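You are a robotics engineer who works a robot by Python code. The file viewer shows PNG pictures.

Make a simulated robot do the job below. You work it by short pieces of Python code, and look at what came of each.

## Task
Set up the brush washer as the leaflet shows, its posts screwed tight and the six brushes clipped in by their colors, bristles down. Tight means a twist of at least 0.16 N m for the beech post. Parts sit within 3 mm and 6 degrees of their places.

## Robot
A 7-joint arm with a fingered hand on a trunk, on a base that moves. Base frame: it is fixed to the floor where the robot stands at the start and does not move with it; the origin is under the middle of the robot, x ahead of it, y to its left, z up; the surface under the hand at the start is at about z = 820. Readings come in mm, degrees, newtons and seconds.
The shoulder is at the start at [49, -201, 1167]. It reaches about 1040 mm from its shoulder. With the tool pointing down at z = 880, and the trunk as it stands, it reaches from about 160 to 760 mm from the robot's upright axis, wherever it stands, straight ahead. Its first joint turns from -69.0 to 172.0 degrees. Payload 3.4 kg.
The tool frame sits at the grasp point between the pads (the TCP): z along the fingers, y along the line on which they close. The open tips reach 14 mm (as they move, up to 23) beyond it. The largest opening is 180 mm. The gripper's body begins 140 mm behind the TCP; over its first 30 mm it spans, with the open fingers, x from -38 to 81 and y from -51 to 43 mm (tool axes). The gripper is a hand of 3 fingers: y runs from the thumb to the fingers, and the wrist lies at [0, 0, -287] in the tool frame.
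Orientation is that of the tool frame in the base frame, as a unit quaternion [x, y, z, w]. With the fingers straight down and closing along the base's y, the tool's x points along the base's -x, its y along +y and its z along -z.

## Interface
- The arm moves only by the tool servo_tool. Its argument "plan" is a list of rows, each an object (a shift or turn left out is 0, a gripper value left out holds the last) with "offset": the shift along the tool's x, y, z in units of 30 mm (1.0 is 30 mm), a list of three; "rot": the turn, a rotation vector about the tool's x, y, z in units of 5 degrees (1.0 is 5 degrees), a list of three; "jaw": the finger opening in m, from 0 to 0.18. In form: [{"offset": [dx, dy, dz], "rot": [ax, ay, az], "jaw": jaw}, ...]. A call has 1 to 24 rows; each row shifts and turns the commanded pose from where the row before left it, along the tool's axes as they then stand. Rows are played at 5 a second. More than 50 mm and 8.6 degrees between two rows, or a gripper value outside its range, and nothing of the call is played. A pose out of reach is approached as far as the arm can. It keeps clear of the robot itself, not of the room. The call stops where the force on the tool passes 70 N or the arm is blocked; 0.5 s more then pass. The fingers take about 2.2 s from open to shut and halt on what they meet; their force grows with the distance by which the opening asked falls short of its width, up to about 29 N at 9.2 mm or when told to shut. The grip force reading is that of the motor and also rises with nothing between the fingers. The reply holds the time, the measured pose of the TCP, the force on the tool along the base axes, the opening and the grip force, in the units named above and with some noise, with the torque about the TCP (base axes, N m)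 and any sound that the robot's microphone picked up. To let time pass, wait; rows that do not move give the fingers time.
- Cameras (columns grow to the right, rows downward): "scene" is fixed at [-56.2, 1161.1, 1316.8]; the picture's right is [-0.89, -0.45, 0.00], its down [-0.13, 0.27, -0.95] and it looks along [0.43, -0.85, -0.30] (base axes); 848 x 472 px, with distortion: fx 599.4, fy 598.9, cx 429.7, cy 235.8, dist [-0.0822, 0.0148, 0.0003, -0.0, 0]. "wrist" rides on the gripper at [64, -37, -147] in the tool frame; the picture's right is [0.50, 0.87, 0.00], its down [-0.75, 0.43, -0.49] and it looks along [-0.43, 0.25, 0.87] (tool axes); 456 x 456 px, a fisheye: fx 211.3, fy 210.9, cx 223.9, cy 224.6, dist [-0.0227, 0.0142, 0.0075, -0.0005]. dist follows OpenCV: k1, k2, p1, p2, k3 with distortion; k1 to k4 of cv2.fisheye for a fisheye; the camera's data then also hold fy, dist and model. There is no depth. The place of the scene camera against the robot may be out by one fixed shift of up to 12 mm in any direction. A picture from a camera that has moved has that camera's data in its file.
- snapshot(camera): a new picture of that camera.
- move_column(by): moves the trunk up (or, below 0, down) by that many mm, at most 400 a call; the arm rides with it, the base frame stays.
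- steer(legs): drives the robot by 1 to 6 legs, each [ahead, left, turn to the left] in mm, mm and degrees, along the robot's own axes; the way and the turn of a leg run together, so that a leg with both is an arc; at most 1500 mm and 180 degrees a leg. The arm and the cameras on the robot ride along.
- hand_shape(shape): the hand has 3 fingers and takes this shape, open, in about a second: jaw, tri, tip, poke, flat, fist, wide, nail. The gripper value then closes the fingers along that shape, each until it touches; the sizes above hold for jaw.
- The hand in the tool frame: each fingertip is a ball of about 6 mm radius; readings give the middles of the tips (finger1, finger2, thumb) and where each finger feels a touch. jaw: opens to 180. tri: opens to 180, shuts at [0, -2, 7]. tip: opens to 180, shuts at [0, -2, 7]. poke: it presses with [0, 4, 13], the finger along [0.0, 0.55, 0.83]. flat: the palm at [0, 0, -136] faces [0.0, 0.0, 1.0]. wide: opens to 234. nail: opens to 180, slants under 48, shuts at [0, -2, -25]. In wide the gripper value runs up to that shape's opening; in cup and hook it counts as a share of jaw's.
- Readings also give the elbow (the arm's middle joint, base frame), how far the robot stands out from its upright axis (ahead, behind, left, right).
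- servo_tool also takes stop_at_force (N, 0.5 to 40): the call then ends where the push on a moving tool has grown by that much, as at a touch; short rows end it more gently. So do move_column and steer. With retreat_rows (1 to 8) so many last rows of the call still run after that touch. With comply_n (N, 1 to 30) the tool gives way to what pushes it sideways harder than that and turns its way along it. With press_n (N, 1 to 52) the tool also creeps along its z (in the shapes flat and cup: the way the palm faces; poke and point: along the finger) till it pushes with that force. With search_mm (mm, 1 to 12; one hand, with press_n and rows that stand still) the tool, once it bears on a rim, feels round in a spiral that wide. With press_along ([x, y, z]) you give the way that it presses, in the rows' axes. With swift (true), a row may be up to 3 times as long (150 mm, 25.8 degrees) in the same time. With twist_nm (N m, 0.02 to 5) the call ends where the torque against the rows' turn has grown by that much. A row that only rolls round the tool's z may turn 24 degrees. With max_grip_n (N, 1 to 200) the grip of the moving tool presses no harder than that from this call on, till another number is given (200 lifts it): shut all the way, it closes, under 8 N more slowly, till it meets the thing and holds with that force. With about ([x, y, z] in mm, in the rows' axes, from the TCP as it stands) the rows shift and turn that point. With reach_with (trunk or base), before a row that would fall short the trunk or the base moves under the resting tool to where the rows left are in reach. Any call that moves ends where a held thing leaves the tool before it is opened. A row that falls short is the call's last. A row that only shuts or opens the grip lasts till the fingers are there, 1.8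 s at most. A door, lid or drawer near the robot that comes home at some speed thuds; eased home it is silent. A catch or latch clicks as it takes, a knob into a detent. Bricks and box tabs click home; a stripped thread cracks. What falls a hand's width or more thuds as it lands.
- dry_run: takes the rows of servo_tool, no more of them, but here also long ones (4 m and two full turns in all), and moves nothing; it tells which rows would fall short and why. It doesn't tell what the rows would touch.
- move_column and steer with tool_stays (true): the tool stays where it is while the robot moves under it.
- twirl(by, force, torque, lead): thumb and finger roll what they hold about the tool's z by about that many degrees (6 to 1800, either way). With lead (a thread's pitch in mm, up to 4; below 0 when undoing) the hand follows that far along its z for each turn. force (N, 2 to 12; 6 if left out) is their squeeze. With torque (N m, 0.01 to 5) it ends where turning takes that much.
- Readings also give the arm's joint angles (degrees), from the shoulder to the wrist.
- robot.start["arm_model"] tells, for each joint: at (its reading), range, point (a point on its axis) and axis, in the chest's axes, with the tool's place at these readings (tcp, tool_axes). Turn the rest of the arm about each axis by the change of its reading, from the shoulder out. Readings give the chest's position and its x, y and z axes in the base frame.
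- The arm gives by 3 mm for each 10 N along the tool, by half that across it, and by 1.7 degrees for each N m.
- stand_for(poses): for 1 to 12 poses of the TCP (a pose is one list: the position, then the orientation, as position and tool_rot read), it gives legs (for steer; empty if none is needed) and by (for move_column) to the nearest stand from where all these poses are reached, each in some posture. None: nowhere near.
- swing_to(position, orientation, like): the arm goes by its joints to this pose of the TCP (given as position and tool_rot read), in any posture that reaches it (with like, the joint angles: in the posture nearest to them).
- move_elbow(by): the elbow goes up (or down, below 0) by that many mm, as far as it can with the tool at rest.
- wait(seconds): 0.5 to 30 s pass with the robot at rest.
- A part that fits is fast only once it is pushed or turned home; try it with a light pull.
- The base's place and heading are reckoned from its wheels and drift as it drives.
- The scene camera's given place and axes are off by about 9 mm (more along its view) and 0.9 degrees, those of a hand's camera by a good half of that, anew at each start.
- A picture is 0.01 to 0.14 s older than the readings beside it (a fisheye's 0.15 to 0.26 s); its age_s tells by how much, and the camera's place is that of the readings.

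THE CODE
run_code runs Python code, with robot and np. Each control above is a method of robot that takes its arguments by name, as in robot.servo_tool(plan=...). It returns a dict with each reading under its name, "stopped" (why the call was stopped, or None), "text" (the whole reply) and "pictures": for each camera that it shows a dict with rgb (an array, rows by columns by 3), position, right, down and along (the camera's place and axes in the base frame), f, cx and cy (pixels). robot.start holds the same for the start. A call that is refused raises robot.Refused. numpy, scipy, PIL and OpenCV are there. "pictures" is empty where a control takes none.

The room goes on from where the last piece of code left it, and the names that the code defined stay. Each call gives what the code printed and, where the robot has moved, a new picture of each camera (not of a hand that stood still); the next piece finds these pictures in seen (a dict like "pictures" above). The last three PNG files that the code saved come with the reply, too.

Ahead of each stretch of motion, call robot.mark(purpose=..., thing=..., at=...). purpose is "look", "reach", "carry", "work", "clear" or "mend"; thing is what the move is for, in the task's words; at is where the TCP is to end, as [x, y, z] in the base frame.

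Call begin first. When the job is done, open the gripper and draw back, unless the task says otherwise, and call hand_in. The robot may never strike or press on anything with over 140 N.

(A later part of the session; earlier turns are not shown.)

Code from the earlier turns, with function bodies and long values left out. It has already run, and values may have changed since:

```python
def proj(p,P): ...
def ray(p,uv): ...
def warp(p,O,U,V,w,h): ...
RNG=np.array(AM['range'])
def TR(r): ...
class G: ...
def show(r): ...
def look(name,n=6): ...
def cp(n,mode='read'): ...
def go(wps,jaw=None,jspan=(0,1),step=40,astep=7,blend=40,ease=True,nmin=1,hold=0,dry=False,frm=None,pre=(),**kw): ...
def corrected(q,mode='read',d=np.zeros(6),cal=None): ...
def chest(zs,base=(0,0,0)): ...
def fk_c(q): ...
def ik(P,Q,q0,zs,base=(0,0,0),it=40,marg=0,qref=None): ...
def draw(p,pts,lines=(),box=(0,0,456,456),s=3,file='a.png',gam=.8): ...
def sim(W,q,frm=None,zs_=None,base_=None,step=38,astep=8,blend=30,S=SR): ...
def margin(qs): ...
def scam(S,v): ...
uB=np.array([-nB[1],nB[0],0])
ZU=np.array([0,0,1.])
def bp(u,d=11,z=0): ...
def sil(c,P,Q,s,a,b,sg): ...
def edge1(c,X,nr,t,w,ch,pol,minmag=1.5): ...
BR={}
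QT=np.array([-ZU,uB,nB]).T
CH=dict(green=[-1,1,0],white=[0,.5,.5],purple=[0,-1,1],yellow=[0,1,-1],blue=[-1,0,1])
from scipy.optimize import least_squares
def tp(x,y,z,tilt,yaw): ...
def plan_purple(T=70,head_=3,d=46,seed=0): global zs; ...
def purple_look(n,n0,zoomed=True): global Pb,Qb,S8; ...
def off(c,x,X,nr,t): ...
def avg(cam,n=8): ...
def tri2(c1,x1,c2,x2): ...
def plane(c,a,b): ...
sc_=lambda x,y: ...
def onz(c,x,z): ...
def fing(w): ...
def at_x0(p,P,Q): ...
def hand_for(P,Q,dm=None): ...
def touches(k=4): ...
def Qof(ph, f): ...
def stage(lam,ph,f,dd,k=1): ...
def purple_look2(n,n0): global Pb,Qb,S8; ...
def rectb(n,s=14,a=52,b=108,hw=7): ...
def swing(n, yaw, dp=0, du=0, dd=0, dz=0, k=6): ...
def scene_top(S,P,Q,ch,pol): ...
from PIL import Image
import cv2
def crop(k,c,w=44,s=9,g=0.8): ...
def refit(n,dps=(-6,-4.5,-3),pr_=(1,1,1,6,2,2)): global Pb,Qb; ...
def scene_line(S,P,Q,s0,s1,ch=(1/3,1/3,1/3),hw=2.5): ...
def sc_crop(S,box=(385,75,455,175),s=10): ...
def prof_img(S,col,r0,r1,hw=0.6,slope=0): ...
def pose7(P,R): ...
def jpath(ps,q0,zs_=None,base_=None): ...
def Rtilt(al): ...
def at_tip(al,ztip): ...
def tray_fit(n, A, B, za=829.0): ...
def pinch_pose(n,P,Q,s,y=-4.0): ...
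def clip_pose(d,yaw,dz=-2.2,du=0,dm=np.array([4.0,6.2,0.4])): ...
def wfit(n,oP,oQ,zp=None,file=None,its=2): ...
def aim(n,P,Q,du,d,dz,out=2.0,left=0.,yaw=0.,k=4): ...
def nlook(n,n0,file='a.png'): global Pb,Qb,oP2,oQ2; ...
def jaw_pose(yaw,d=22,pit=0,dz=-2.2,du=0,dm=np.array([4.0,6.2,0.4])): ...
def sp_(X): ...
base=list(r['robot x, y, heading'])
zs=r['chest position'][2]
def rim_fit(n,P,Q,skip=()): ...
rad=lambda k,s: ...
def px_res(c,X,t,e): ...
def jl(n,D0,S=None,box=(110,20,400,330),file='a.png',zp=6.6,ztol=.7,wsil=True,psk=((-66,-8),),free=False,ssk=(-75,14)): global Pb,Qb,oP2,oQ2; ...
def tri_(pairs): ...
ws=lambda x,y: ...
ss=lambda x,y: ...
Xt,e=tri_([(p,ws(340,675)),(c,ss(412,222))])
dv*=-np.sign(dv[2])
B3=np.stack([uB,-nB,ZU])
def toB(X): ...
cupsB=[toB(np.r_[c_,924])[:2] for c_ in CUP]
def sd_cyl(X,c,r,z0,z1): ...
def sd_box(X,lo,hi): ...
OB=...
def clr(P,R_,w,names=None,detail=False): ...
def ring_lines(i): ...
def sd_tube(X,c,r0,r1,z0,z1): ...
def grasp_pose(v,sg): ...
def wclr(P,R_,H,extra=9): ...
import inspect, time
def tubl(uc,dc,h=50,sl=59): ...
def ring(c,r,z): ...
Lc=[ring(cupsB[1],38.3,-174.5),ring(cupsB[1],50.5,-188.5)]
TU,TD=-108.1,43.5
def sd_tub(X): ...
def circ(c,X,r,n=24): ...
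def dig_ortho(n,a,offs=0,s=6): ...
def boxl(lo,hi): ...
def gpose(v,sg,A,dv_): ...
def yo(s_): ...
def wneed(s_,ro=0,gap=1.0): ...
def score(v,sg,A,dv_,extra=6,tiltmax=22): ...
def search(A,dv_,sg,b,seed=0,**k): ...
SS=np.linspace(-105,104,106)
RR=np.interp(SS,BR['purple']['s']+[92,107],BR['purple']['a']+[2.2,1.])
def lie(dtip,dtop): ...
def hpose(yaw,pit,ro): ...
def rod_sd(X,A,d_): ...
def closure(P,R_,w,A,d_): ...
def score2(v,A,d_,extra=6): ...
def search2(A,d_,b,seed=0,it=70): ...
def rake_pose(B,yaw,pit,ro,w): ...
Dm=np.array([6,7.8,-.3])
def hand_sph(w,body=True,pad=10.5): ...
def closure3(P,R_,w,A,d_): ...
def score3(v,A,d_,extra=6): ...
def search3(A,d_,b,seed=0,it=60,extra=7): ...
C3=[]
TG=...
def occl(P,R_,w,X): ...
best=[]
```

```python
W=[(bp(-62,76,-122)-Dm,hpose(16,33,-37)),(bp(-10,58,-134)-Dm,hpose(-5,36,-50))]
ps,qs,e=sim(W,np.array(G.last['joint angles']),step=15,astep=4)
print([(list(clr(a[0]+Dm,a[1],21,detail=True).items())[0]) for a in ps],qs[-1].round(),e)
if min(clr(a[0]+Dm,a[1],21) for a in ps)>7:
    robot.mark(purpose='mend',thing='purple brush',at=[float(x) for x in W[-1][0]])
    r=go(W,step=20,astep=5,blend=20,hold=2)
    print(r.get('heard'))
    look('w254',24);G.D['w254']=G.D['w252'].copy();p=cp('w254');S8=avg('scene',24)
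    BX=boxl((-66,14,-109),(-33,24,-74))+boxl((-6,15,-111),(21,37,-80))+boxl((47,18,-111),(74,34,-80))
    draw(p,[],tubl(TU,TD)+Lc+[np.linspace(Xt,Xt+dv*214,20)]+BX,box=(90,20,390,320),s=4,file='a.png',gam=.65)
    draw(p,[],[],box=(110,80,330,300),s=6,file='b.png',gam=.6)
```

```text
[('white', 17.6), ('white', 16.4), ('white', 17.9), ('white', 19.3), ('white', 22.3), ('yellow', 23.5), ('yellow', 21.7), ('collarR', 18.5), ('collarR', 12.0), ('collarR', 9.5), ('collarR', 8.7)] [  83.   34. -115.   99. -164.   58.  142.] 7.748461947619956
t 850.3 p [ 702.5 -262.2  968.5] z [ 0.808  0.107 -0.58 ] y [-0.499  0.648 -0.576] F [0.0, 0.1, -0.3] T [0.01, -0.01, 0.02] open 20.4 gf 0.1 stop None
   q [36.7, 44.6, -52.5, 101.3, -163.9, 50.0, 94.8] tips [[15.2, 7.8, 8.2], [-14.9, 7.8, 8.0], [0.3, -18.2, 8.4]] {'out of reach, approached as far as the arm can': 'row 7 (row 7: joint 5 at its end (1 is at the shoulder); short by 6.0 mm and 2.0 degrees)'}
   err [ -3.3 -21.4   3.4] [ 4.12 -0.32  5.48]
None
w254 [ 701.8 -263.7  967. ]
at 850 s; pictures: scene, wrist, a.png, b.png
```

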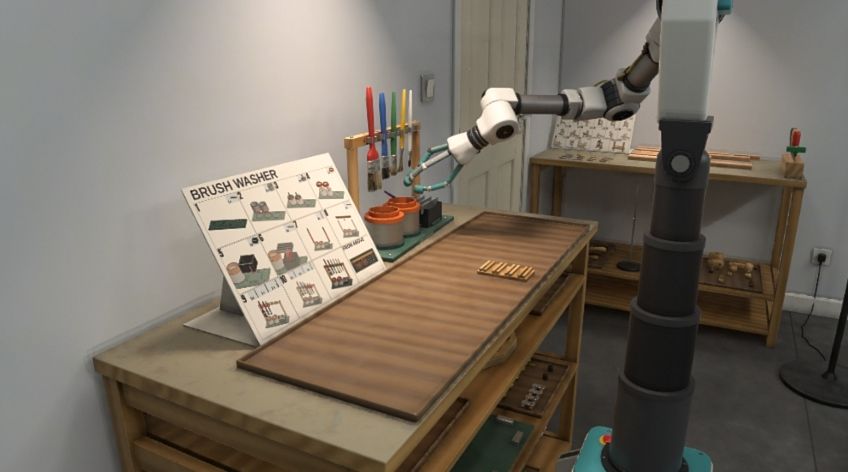

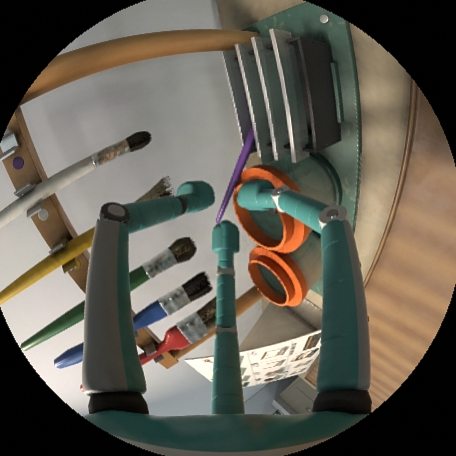

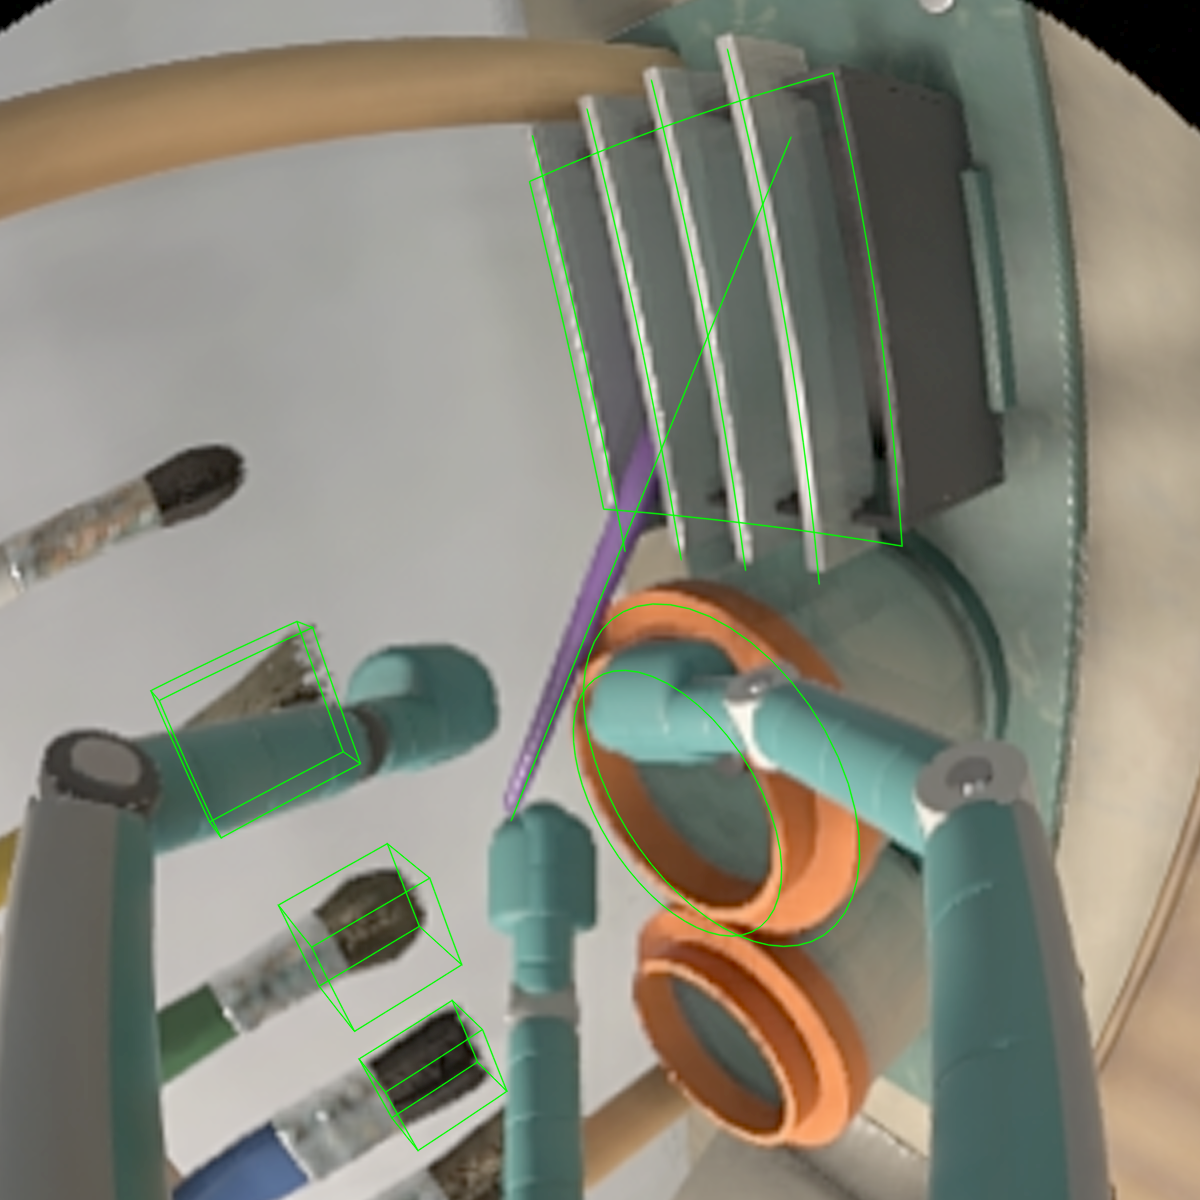

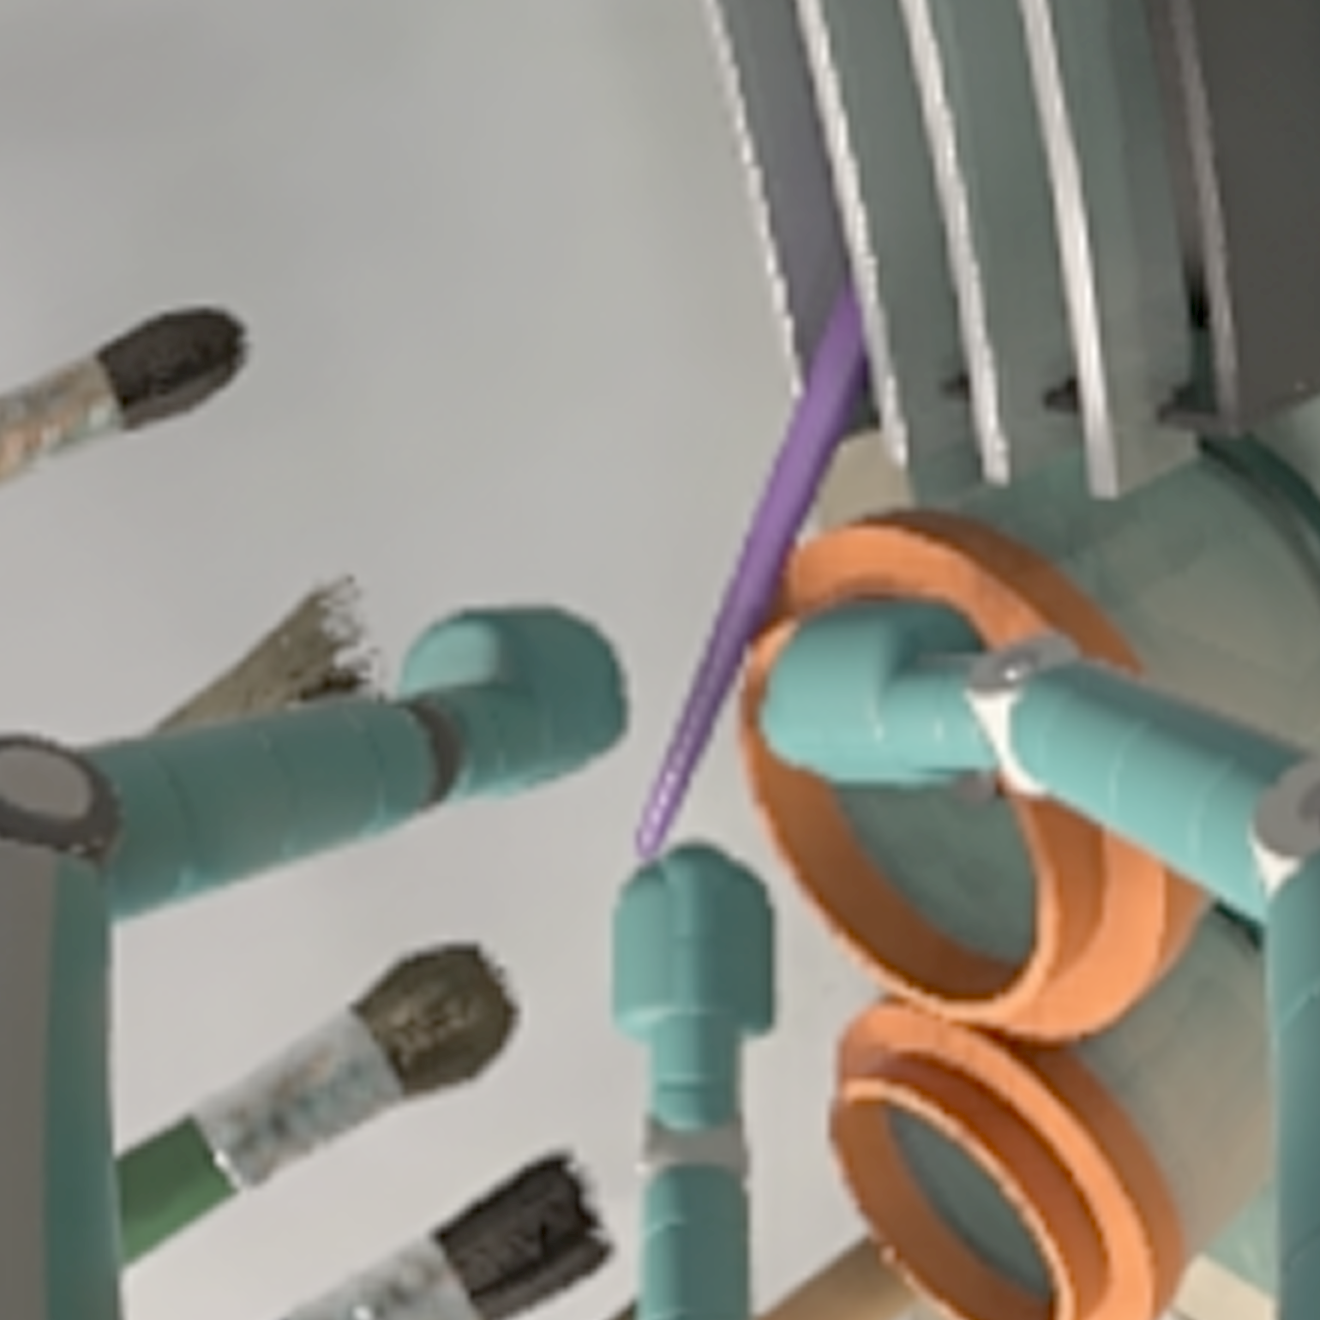

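```python
G.cmd=TR(G.last);print(G.last['text'].split('joint angles')[1][:420])
zs=G.last['chest position'][2];qn=np.array(G.last['joint angles'])
def swivels(P,R_,zs_,q,n=9,flip=False):
    out=[];q=np.array(q,float)
    for q3 in(-120,-100,-80,-60,-40,-20):
        old=RNG.copy();RNG[2]=[q3-.01,q3+.01];RNG[4]=[-300,300];RNG[6]=[-400,400]
        qq=q.copy();qq[2]=q3;qq[0]=-q3*.72
        qq,e=ik(P,R_,qq,zs_,base,it=80);RNG[:]=old
        if e<1: out.append(qq.round().astype(int).tolist())
    return out
v=C3[2];Rg_=hpose(*v[:3]);Pg_=Xt+dv*v[3]-Rg_@v[4:7]-Dm
for zs_ in(1409,1330,1250,1170):
    print(zs_,'goal');[print('    ',x) for x in swivels(Pg_,Rg_,zs_,qn)]
    print('   now',[(x[2],x[4]) for x in swivels(*G.cmd,zs_,qn)])
```

```text
: [36.7, 44.6, -52.5, 101.3, -163.9, 50.0, 94.8]
elbow: [222.8, -552.8, 1185.9]
out of reach, approached as far as the arm can: row 7 (row 7: joint 5 at its end (1 is at the shoulder); short by 6.0 mm and 2.0 degrees)
joints allow a turn about the tool's z of: [140.0, -270.0]
trunk travel left (down, up): [-515.0, 27.0]
robot x, y, heading: [19.9, -104.6, -0.2]
stands out: [710.0, 277.0, 265.0, 544.0]
chest position:
1409 goal
     [86, 21, -120, 79, -146, 54, 130]
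     [74, 27, -100, 81, -154, 60, 117]
     [61, 29, -80, 82, -161, 64, 104]
     [48, 27, -60, 84, -169, 67, 91]
     [35, 21, -40, 85, -177, 68, 76]
     [25, 9, -20, 87, -187, 67, 59]
   now [(-120, -168), (-100, -167), (-80, -165), (-60, -164), (-40, -164), (-20, -164)]
1330 goal
     [95, 24, -120, 86, -139, 57, 126]
     [82, 30, -100, 88, -147, 65, 114]
     [68, 32, -80, 89, -154, 70, 102]
     [54, 30, -60, 91, -163, 75, 90]
     [41, 23, -40, 92, -172, 77, 75]
     [29, 10, -20, 95, -184, 77, 57]
   now [(-120, -158), (-100, -157), (-80, -156), (-60, -156), (-40, -157), (-20, -160)]
1250 goal
     [105, 27, -120, 93, -131, 60, 123]
     [92, 33, -100, 94, -139, 69, 112]
     [77, 35, -80, 95, -147, 76, 101]
     [62, 32, -60, 97, -156, 82, 89]
     [48, 25, -40, 99, -167, 87, 75]
     [36, 12, -20, 101, -180, 88, 56]
   now [(-120, -147), (-100, -146), (-80, -147), (-60, -148), (-40, -151), (-20, -155)]
1170 goal
     [119, 29, -120, 99, -123, 63, 120]
     [104, 35, -100, 99, -131, 74, 110]
     [89, 37, -80, 101, -139, 82, 101]
     [74, 34, -60, 102, -149, 90, 90]
     [59, 27, -40, 104, -161, 96, 76]
     [46, 13, -20, 108, -177, 100, 56]
   now [(-120, -135), (-100, -136), (-80, -137), (-60, -139), (-40, -143), (-20, -149)]
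at 850 s; pictures: none, as the robot has not moved
```

```python
print(clr(G.cmd[0]+Dm+uB*2.5,G.cmd[1],21,detail=True))
robot.mark(purpose='mend',thing='purple brush',at=[float(x) for x in G.cmd[0]])
r=robot.move_column(by=-160,tool_stays=True);show(r);G.last=r;print(r['elbow'],r['chest position'],r.get('heard'))
zs=r['chest position'][2]
qn=np.array(r['joint angles'])
for x in swivels(*TR(r),zs,qn):
    p_,R_,pts,axs=fk_c(np.array(x,float));cp_,cA=chest(zs,base);print(x,(cp_+np.array(cA).T@pts[3]).round())
```

```text
{'collarR': 14.7, 'yellow': 17.1, 'green': 18.0, 'tub': 41.3}
t 853.2 p [ 702.4 -261.7  971.1] z [ 0.808  0.107 -0.58 ] y [-0.499  0.648 -0.576] F [-0.9, 0.2, -0.2] T [0.02, 0.02, -0.01] open 20.4 gf 0.1 stop None
   q [49.2, 49.1, -46.5, 113.8, -149.1, 66.8, 90.0] tips [[15.2, 7.8, 8.2], [-14.9, 7.8, 8.0], [0.3, -18.2, 8.4]] {}
[259.8, -576.5, 1079.9] [32.5, -103.5, 1248.2] None
[108, 47, -120, 112, -146, 49, 133] [ 323. -570. 1313.]
[93, 52, -100, 112, -146, 54, 119] [ 308. -592. 1249.]
[76, 54, -80, 112, -146, 59, 108] [ 290. -601. 1186.]
[60, 52, -60, 113, -148, 63, 98] [ 275. -594. 1127.]
[44, 46, -40, 113, -150, 68, 86] [ 254. -571. 1057.]
[31, 33, -20, 114, -155, 75, 69] [ 233. -509.  977.]
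at 853 s; pictures: scene, wrist
```

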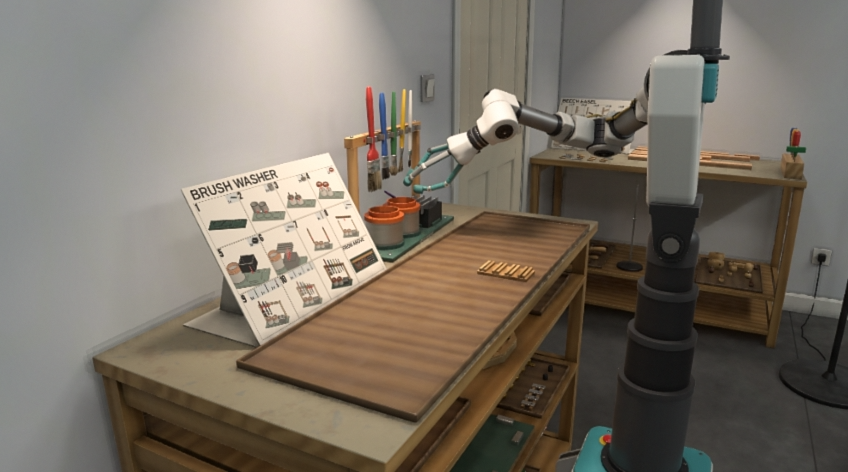

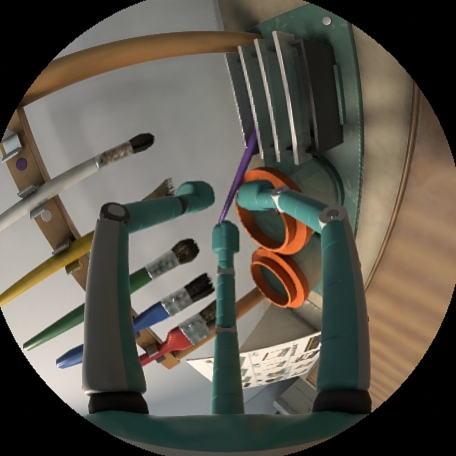

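```python
r=robot.move_elbow(by=170);show(r);G.last=r;print(r['elbow'],r['chest position'],r.get('heard'))
G.cmd=TR(r);zs=r['chest position'][2]
W=[(bp(-11,58,-134)-Dm,hpose(-5,36,-50))]
ps,qs,e=sim(W,np.array(G.last['joint angles']),step=8,astep=3)
print([(list(clr(a[0]+Dm+uB*2.5,a[1],21,detail=True).items())[0]) for a in ps],qs[-1].round(),e,margin(qs))
if e<.5 and min(clr(a[0]+Dm+uB*2.5,a[1],21) for a in ps)>6:
    robot.mark(purpose='mend',thing='purple brush',at=[float(x) for x in W[-1][0]])
    r=go(W,step=10,astep=3,hold=2)
    print(r.get('heard'))
    look('w255',30);G.D['w255']=G.D['w252'].copy();p=cp('w255');S8=avg('scene',24)
    draw(p,[],tubl(TU,TD)+Lc+[np.linspace(Xt,Xt+dv*214,20)]+BX,box=(90,20,390,320),s=4,file='a.png',gam=.65)
```

```text
t 855.3 p [ 702.3 -261.7  970.6] z [ 0.808  0.109 -0.579] y [-0.499  0.649 -0.575] F [0.7, 0.5, -0.1] T [0.0, -0.02, -0.01] open 20.4 gf 0.0 stop None
   q [92.1, 53.0, -99.7, 113.1, -146.4, 54.7, 119.1] tips [[15.2, 7.8, 8.2], [-14.9, 7.8, 8.0], [0.3, -18.2, 8.4]] {}
[302.7, -588.8, 1245.5] [32.2, -104.6, 1250.5] None
[('collarR', 14.5), ('collarR', 11.9), ('collarR', 10.2), ('collarR', 9.2), ('collarR', 8.7)] [  91.   44.  -99.  111. -148.   67.  124.] 0.15471365826778427 [78. 67. 47. 31. 16. 48. 48.]
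t 856.6 p [ 705.3 -242.4  964.8] z [ 0.811 -0.016 -0.585] y [-0.436  0.65  -0.622] F [0.7, -0.6, -0.3] T [0.05, 0.0, 0.01] open 20.4 gf 0.0 stop None
   q [90.7, 44.8, -99.0, 111.5, -149.1, 67.2, 124.0] tips [[15.2, 7.8, 8.2], [-14.9, 7.8, 8.0], [0.3, -18.2, 8.4]] {'mean force': [-0.15, -0.19, 0.29]}
   err [-0.6 -0.6 -0.3] [-0.09 -0.23 -0.17]
None
w255 [ 706.6 -242.2  964.7]
at 857 s; pictures: scene, wrist, a.png
```

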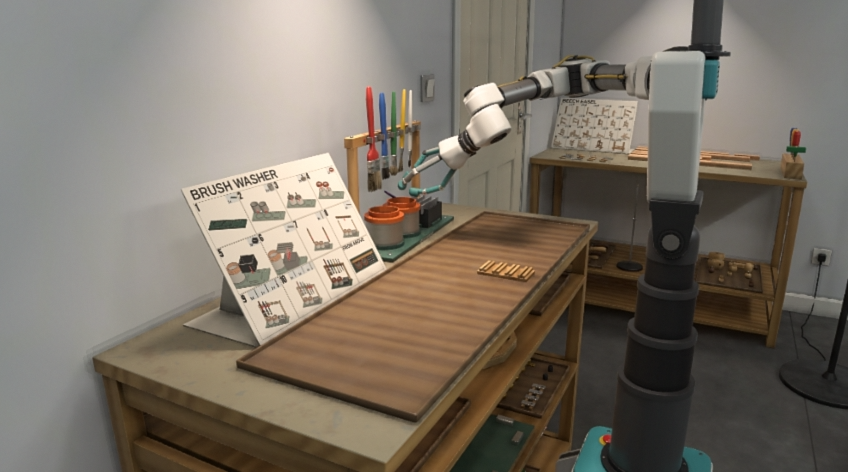

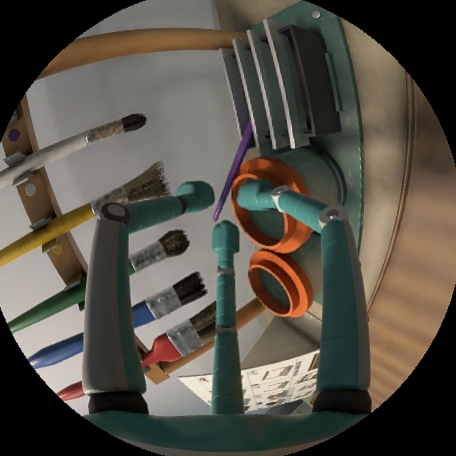

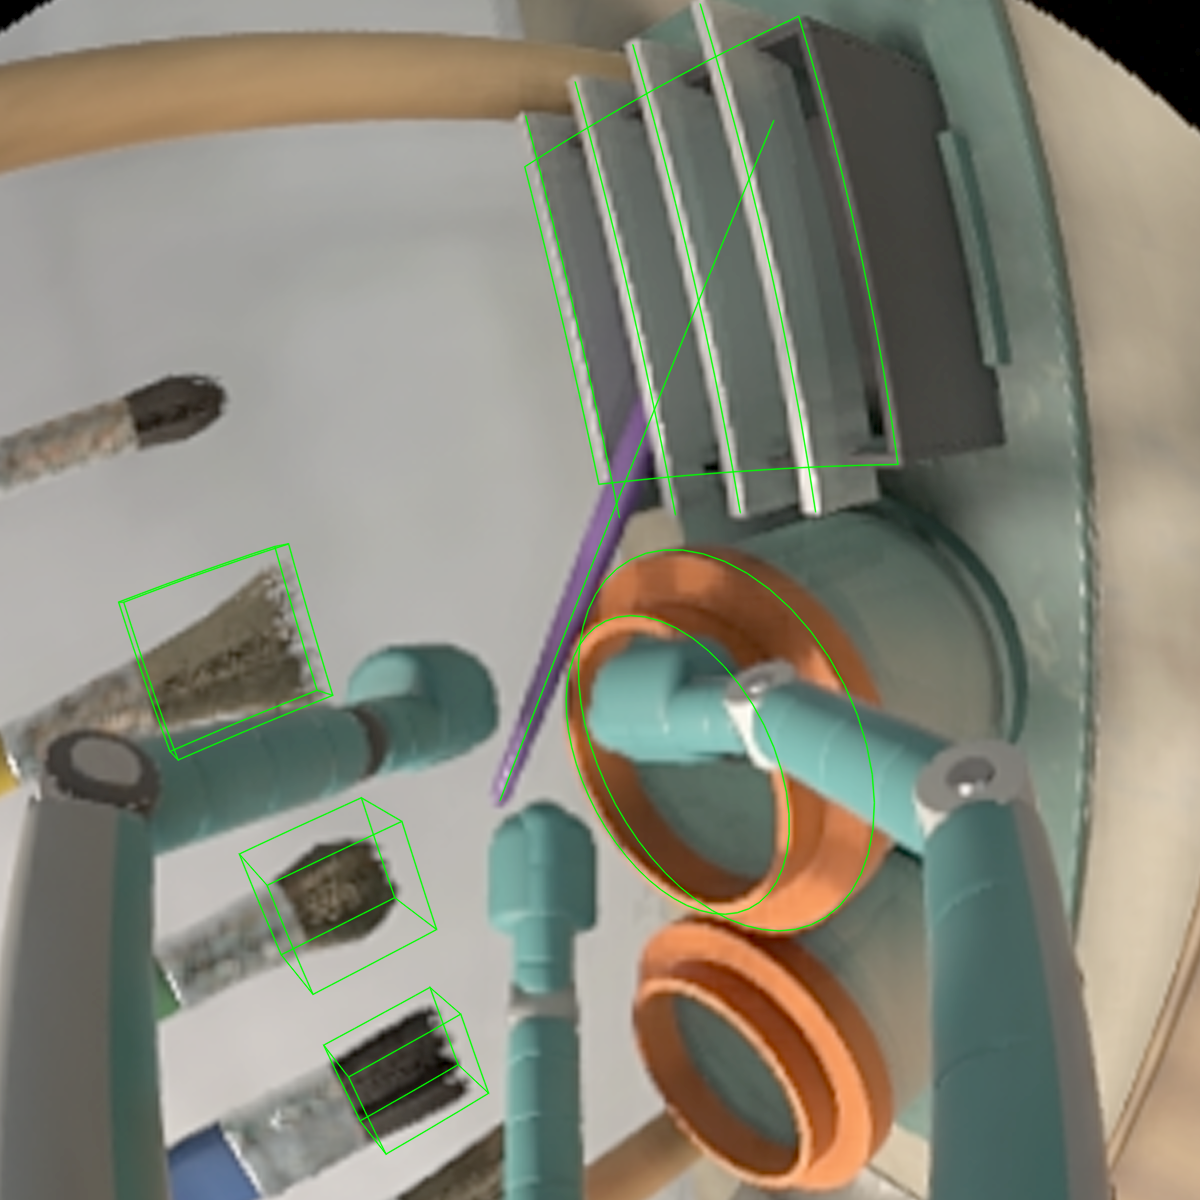

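```python
def visible(p,w,X,m=2.5):
    if occl(p['P'],p['R'],w,X)<m: return False
    uv=proj(p,X[None])[0];return np.hypot(*(uv-[224,225]))<236 and 6<uv.min() and uv.max()<450
def feats(p,w):
    F=[];C=toB(p['position']);OR=[1,-.3,-.7]
    for ci in(1,0):
        c_=cupsB[ci]
        for a in np.radians(np.arange(0,360,9)):
            e=np.array([np.cos(a),np.sin(a),0]);t=np.array([-e[1],e[0],0]);v=C-np.r_[c_,-174.5];v[2]=0;f=e@v/np.linalg.norm(v)
            if ci==1 and f<-.2 and e[1]<-.75 and e[0]>-.1: F.append(('rim%d'%ci,np.r_[c_,-174.5]+38.3*e,e,t,OR,-1))
            if ci==0 and f<-.2 and e[1]<-.5: F.append(('rim%d'%ci,np.r_[c_,-174.5]+38.3*e,e,t,OR,-1))
            if f>.35: F.append(('bore%d'%ci,np.r_[c_,-174.5]+35*e,e,t,[1,1,1],1))
            if ci==1 and f>.35: F.append(('flb%d'%ci,np.r_[c_,-200]+50.5*e,e,t,OR,-1))
    for k,dk in enumerate((-11,11,33)):
        for u in np.arange(-160,-50,12.):
            for sg in(1,-1): F.append(('slat%d'%k,np.array([u,TD+dk+2*sg,-203]),np.array([0,sg,0.]),np.array([1.,0,0]),[1,1,1],-1))
    out=[(nm,bp(*X),B3.T@n_,B3.T@t,ch,pol) for nm,X,n_,t,ch,pol in F]
    for z in np.arange(-190,-20,14.):
        for sg in(1,-1):
            X,nr=sil(p,bp(-185,0,0),QT,-z,12.5,12.5,sg);out.append(('postR',X,nr,ZU,[1,0,-1],-1))
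    return [f for f in out if visible(p,w,f[1])]
def rodfeats(p,w,A,d_,srange=(-102,-12)):
    y=np.cross(d_,ZU);y/=np.linalg.norm(y);Q=np.stack([d_,y,np.cross(d_,y)],1);P=A+d_*107;o=[]
    for s_ in np.arange(srange[0],srange[1],4.):
        r_=np.interp(s_,BR['purple']['s'],BR['purple']['a'])
        if not visible(p,w,P+d_*s_,r_+1.5): continue
        e=[]
        for sg in(1,-1):
            X,nr=sil(p,P,Q,s_,r_,r_,sg);u=edge1(p,X,nr,d_,3.0,CH['purple'],-1)
            if u is not None: e.append(ray(p,u))
        if len(e)==2: m=e[0]/np.linalg.norm(e[0])+e[1]/np.linalg.norm(e[1]);o.append(proj(p,(p['position']+m*80)[None])[0])
    end=None
    if visible(p,w,A,2):
        v=A-p['position'];v/=np.linalg.norm(v);nr=-d_+v*(v@d_);nr/=np.linalg.norm(nr);end=edge1(p,A+d_*2+nr*2,nr,np.cross(v,nr),3.5,CH['purple'],-1)
    return o,end
def joint(names,A,d_,w=21,fitrod=True,prior=(3,3,3,.5,.5,.5),srange=(-102,-12),file='a.png',box=(90,20,390,320),fix=()):
    fr=[n for n in names if n not in fix]
    for wd in(4,2.5,1.6):
        obs={};ro={}
        for n in names:
            p=cp(n);o=[]
            for nm,X,nr,t,ch,pol in feats(p,w):
                u=edge1(p,X,nr,t,min(wd,2.2) if nm.startswith(('slat','bore')) else wd,ch,pol,3)
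                if u is not None: o.append((nm,X,t,u))
            obs[n]=o;ro[n]=rodfeats(p,w,A,d_,srange) if fitrod else ([],None)
        Bq=np.linalg.svd(d_[None])[2][1:]
        def unp(x):
            D={n:G.D[n] for n in names};D.update({n:x[5+6*i:11+6*i] for i,n in enumerate(fr)});dd=d_+x[3:5]@Bq/100;return A+x[:3],dd/np.linalg.norm(dd),D
        def res(x,rep=False):
            A1,d1,D=unp(x);r=[x[:5]*.02];info={}
            for n in names:
                p=corrected(G.pics[n],'read',D[n]);c_=p['position'];rr=[]
                for nm,X,t,u in obs[n]:
                    m=np.cross(X-c_,t);ry=ray(p,u);rr.append(ry@m/np.linalg.norm(m)/np.linalg.norm(ry)*211);info.setdefault((n,nm),[]).append(rr[-1])
                m=np.cross(A1-c_,d1);m/=np.linalg.norm(m)
                for u in ro[n][0]: ry=ray(p,u);rr.append(ry@m/np.linalg.norm(ry)*211*1.5);info.setdefault((n,'rod'),[]).append(rr[-1]/1.5)
                if ro[n][1] is not None:
                    v=A1-c_;v/=np.linalg.norm(v);nr=np.cross(m,v);nr*=-np.sign(nr@d1);ry=ray(p,ro[n][1]);X=A1+d1*2+nr*2
                    rr.append((ry/np.linalg.norm(ry)-(X-c_)/np.linalg.norm(X-c_))@nr*211*2);info[(n,'end')]=[rr[-1]/2]
                r+=[np.array(rr),.5*(D[n]-DP)/np.array(prior)]
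            return info if rep else np.concatenate(r)
        x0=np.r_[np.zeros(5),np.concatenate([G.D[n] for n in fr])];s=least_squares(res,x0,loss='soft_l1',f_scale=.35)
        info=res(s.x,True);A,d_,D=unp(s.x)
        for n in fr: G.D[n]=D[n]
    for n in names: print(n,G.D[n].round(2),{k[1]:(len(v),round(float(np.median(v)),1)) for k,v in info.items() if k[0]==n})
    print('rod top',toB(A).round(1),'dir',(B3@d_).round(3),'tip',toB(A+d_*214).round(1))
    if file:
        n=names[-1];draw(cp(n),[o[3] for o in obs[n]]+ro[n][0]+([ro[n][1]] if ro[n][1] is not None else []),tubl(TU,TD)[4:]+Lc+[np.linspace(A,A+d_*214,20)]+BX,box=box,s=4,file=file,gam=.65)
    return A,d_
DP=G.D['w252'].copy();print(DP)
G.D['w254']=DP+np.r_[uB*-2.5,0,0,0]
A1,d1=joint(['w253','w254','w255'],Xt,dv)
c=scam(S8,G.sv);draw(c,[],[np.linspace(A1,A1+d1*60,5)]+Lc+BX,box=(360,160,440,220),s=14,file='b.png',gam=.7)
```

```text
[ 6.0302057   7.78946338 -0.40961204 -0.38194332 -0.07679994  0.49576525]
w253 [ 6.42  7.95  1.29 -0.23  0.21  0.7 ] {'bore1': (8, -0.0), 'flb1': (2, -0.6), 'rim1': (1, 0.2), 'bore0': (12, 0.1), 'rim0': (3, 0.0), 'slat0': (20, 0.1), 'slat1': (20, -0.2), 'slat2': (20, 0.1), 'postR': (26, -0.0), 'rod': (9, 0.0), 'end': (1, -0.1)}
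w254 [4.86 8.94 1.77 0.14 0.61 1.01] {'bore1': (7, 0.4), 'flb1': (8, -0.8), 'rim1': (5, 0.0), 'bore0': (2, 0.5), 'rim0': (7, -0.2), 'slat0': (20, -0.2), 'slat1': (20, -0.1), 'slat2': (20, 0.3), 'postR': (23, 0.1), 'rod': (23, -0.0), 'end': (1, -0.1)}
w255 [5.13 4.51 1.69 0.47 1.35 1.6 ] {'bore1': (6, 0.2), 'flb1': (9, -0.2), 'rim1': (5, 0.4), 'bore0': (13, 0.2), 'rim0': (7, 0.1), 'slat0': (20, -0.2), 'slat1': (20, -0.1), 'slat2': (20, 0.4), 'postR': (21, 0.1), 'rod': (23, 0.0), 'end': (1, 0.3)}
rod top [  16.6    0.2 -151.3] dir [-0.819  0.197 -0.538] tip [-158.8   42.4 -266.5]
at 857 s; pictures: a.png, b.png
```

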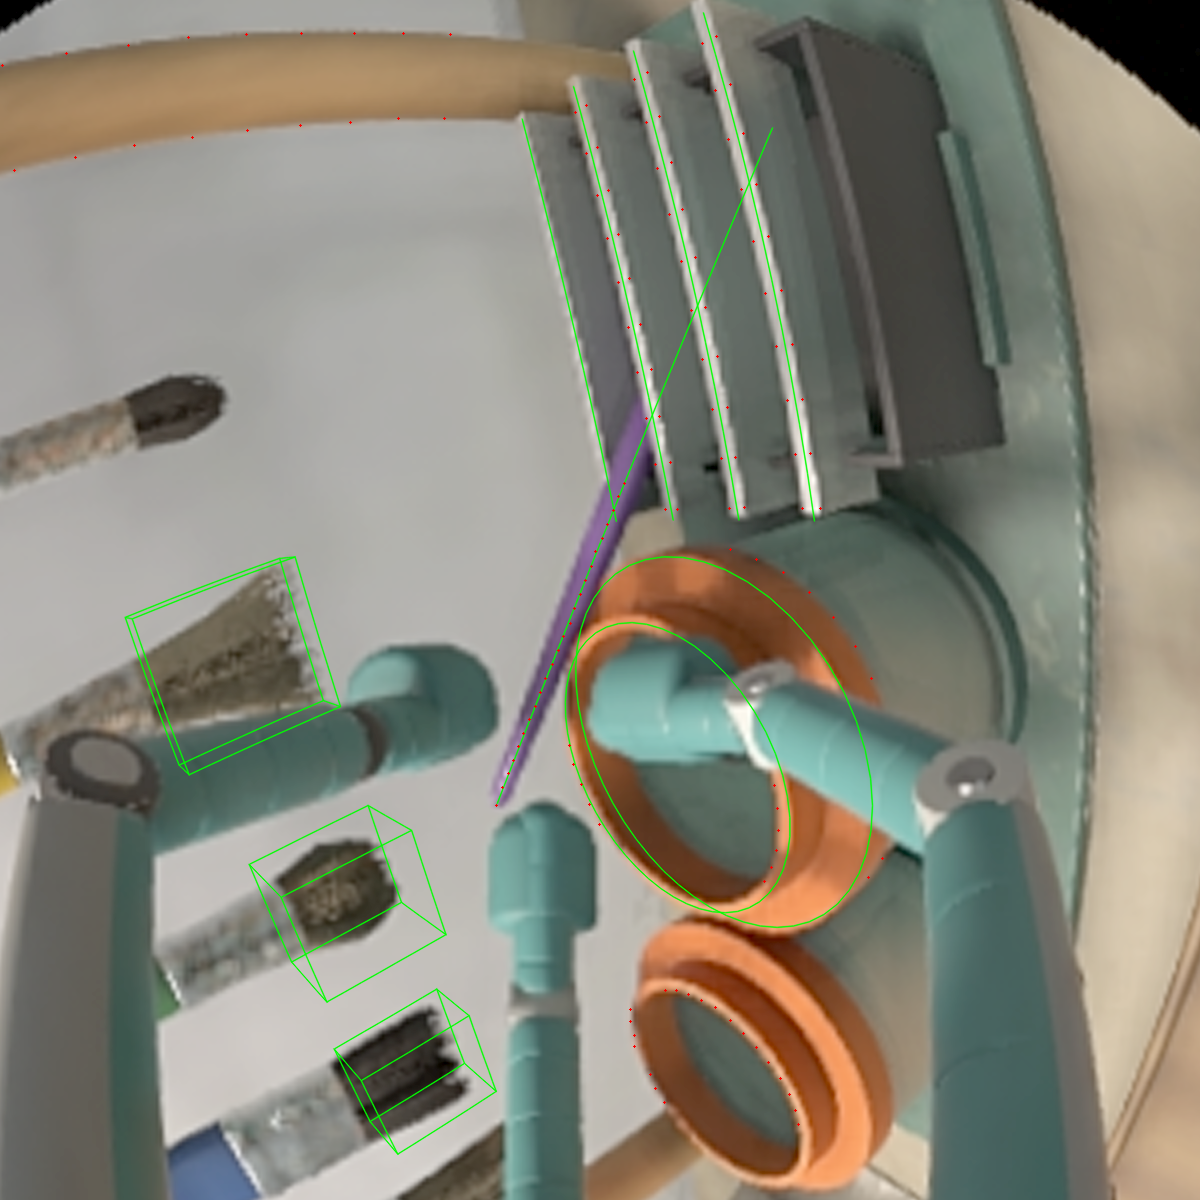

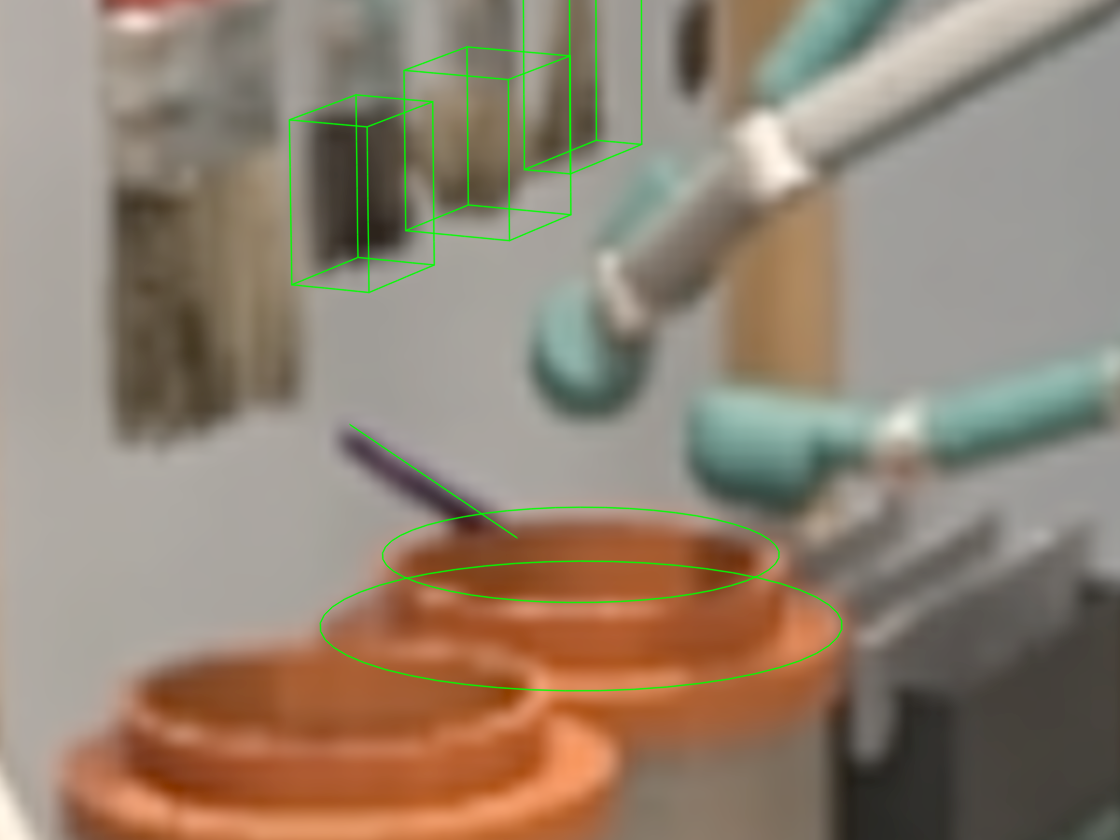

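```python
def front(q,d,u0=90,u1=-80,z0=-60,z1=-125,s=8):
    im=warp(q,bp(u0,d,z0),-uB/s,-ZU/s,(u0-u1)*s,(z0-z1)*s).astype(np.uint8);im=(255*(im/255.)**.7).astype(np.uint8).copy();ov=im.copy()
    for x in range(u0,u1,-10): cv2.line(ov,((u0-x)*s,0),((u0-x)*s,im.shape[0]),(0,255,255),1);[cv2.putText(k,str(x),((u0-x)*s+2,12),0,.4,(255,255,0),1) for k in(im,ov)]
    for z in range(z0,z1,-10): cv2.line(ov,(0,(z0-z)*s),(im.shape[1],(z0-z)*s),(0,255,255),1);[cv2.putText(k,str(z),(2,(z0-z)*s-2),0,.4,(255,255,0),1) for k in(im,ov)]
    return cv2.addWeighted(im,.7,ov,.3,0)
Image.fromarray(np.concatenate([front(cp('w255'),26.5),front(cp('w254'),26.5),front(cp('w255'),18)],0)).save('a.png')
print([toB(cp(n)['position']).round() for n in('w253','w254','w255')])
```

```text
[array([-251.,  152.,  -72.]), array([-112.,  187.,  -58.]), array([-80., 187., -54.])]
at 857 s; pictures: a.png
```

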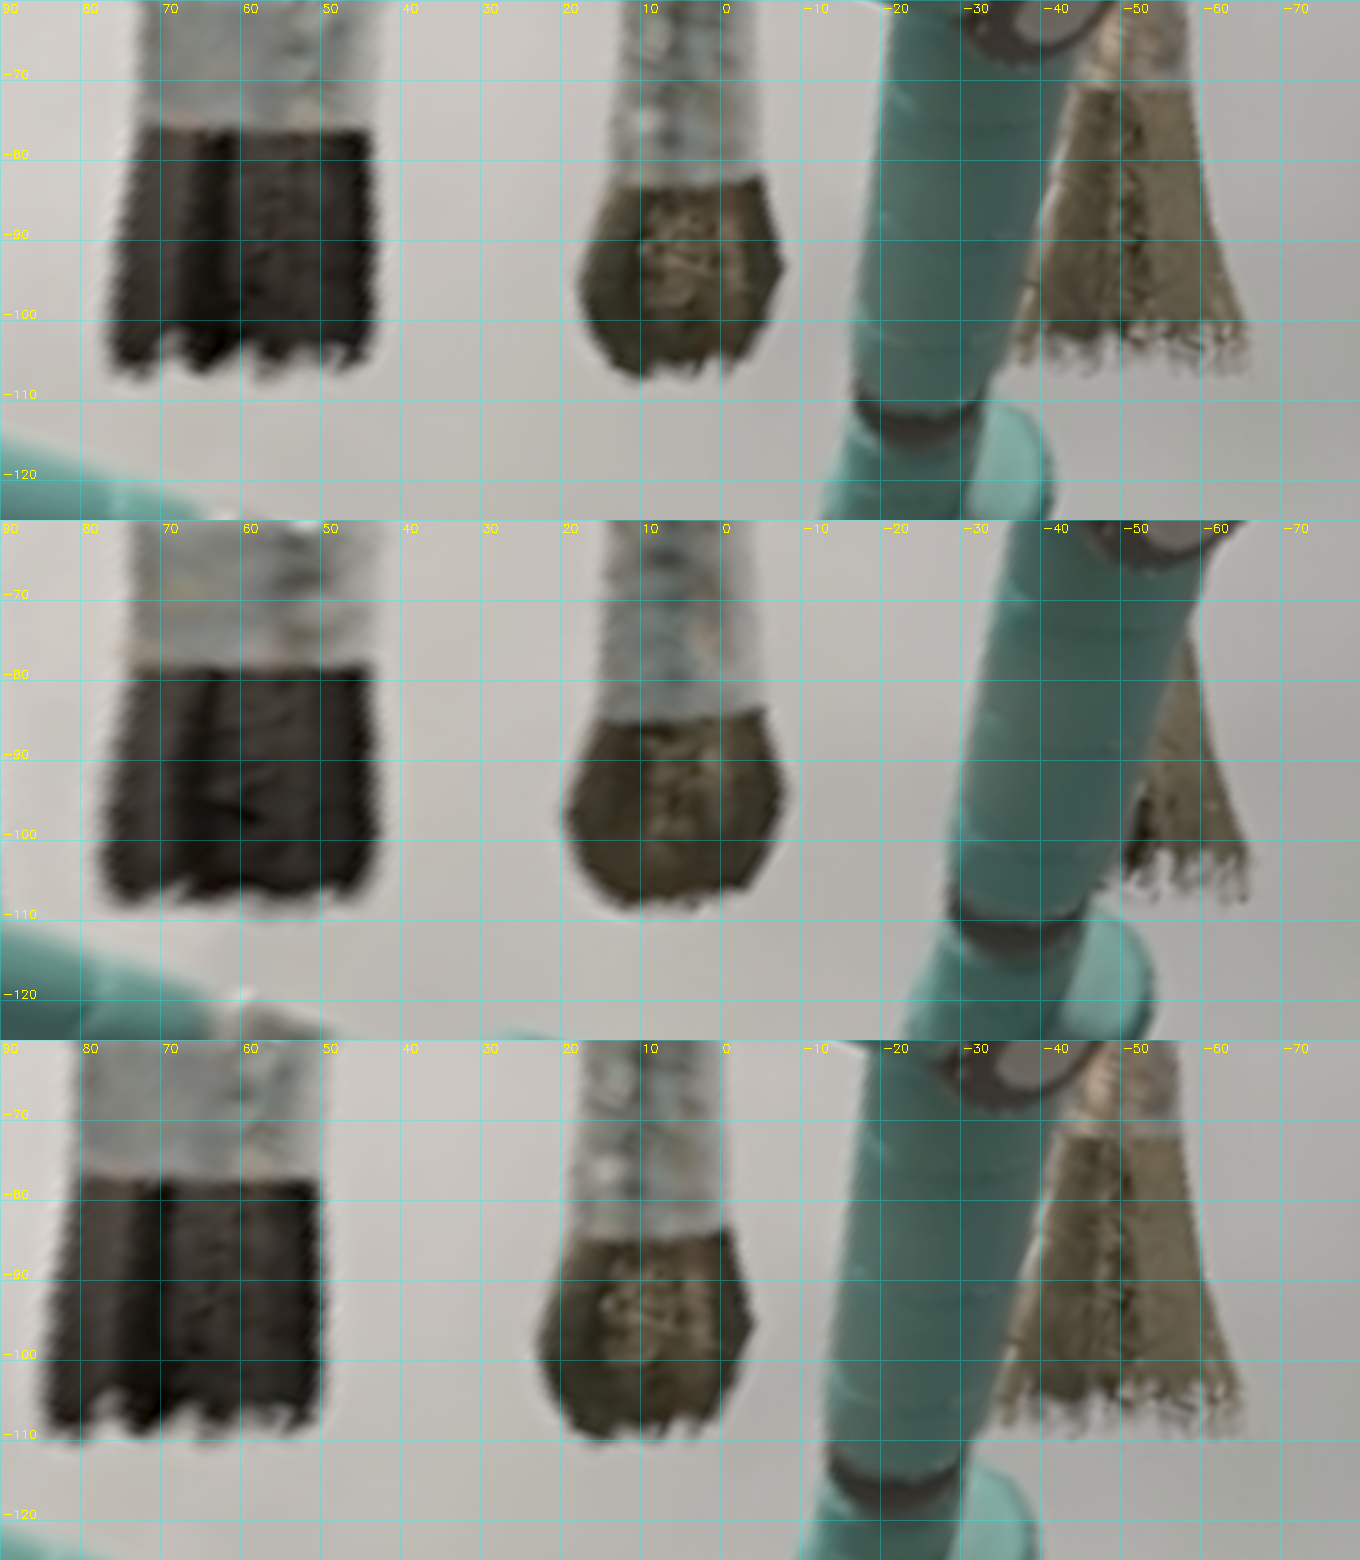

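```python
OB['green']=lambda X:np.minimum(sd_cyl(X,(5.7,26.5),7.5,-107.5,-92)-4.2,sd_cyl(X,(6.2,26),9.2,-92,108))
OB['yellow']=lambda X:np.minimum.reduce([sd_box(X,(-65.5,14.5,-110.5),(-33,21.5,-98)),sd_box(X,(-62,15,-98),(-36.5,22,-85)),sd_box(X,(-59,15,-85),(-40,25,-45)),sd_box(X,(-55,15,-45),(-41,36,114))])
OB['blue']=lambda X:sd_box(X,(46,19,-110),(75,33,111))
Xt,dv=A1.copy(),d1.copy()
X=toB(Xt+dv*(SS[:,None]+107));print('rod vs collar',(OB['collarR'](X)-RR).min().round(1),'tub',(OB['tub'](X[:-4])-RR[:-4]).min().round(1))
t0=time.time();C4=[]
for yb,pb,rb,tb in(((-25,5),(25,60),(-80,-40),(10,30)),((-25,10),(25,60),(-80,-40),(24,50)),((5,45),(25,70),(-80,-25),(10,60)),((-25,5),(25,65),(-25,15),(10,45)),((5,45),(10,65),(-25,25),(10,65))):
    C4.append(search3(Xt,dv,[yb,pb,rb,tb,(-4,4),(-4,4),(6.5,8.3),(15,22)],it=70))
print(time.time()-t0)
```

```text
rod vs collar 0.2 tub -2.8
[-0.9, 48.5, -62.7, 10.7, -2.1, -3.2, 8.3, 21.4] z.rod 74 score -0.1 (array([10.4,  9.4, 11.4]), array([21.5,  5. , 11.8]), np.float64(0.44)) {'collarR': -0.1, 'blue': 7.0, 'green': 7.2, 'yellow': 12.3}
[-17.4, 44.3, -65.3, 24.1, -0.2, -2.8, 8.3, 21.8] z.rod 65 score -1.1 (array([ 9.6, 11.6, 11.6]), array([31. , 14.2, 24. ]), np.float64(0.25)) {'collarR': -1.1, 'green': 5.9, 'blue': 6.0, 'yellow': 7.8}
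[5.0, 49.2, -58.5, 10.5, -2.2, -3.2, 8.3, 22.0] z.rod 77 score -0.7 (array([10.9,  9.4, 11.4]), array([21.9,  4.8, 11.8]), np.float64(0.41)) {'collarR': -0.7, 'blue': 6.3, 'yellow': 7.6, 'green': 10.8}
[-12.5, 53.8, -4.8, 20.8, 0.4, 2.9, 8.1, 21.8] z.rod 65 score 0.5 (array([10.4, 12.2, 11.4]), array([21.9, 13.4, 31.8]), np.float64(0.44)) {'collarR': 0.6, 'green': 7.5, 'blue': 7.6, 'yellow': 13.2}
[33.2, 47.5, 24.8, 40.2, 3.9, -1.2, 8.0, 22.0] z.rod 91 score -1.0 (array([12.2, 12.4, 13.6]), array([37.2, 26.5, 49.1]), np.float64(0.22)) {'collarR': -1.0, 'yellow': 6.0, 'green': 6.1, 'white': 11.4}
81.88415670394897
at 857 s; pictures: none, as the robot has not moved
```

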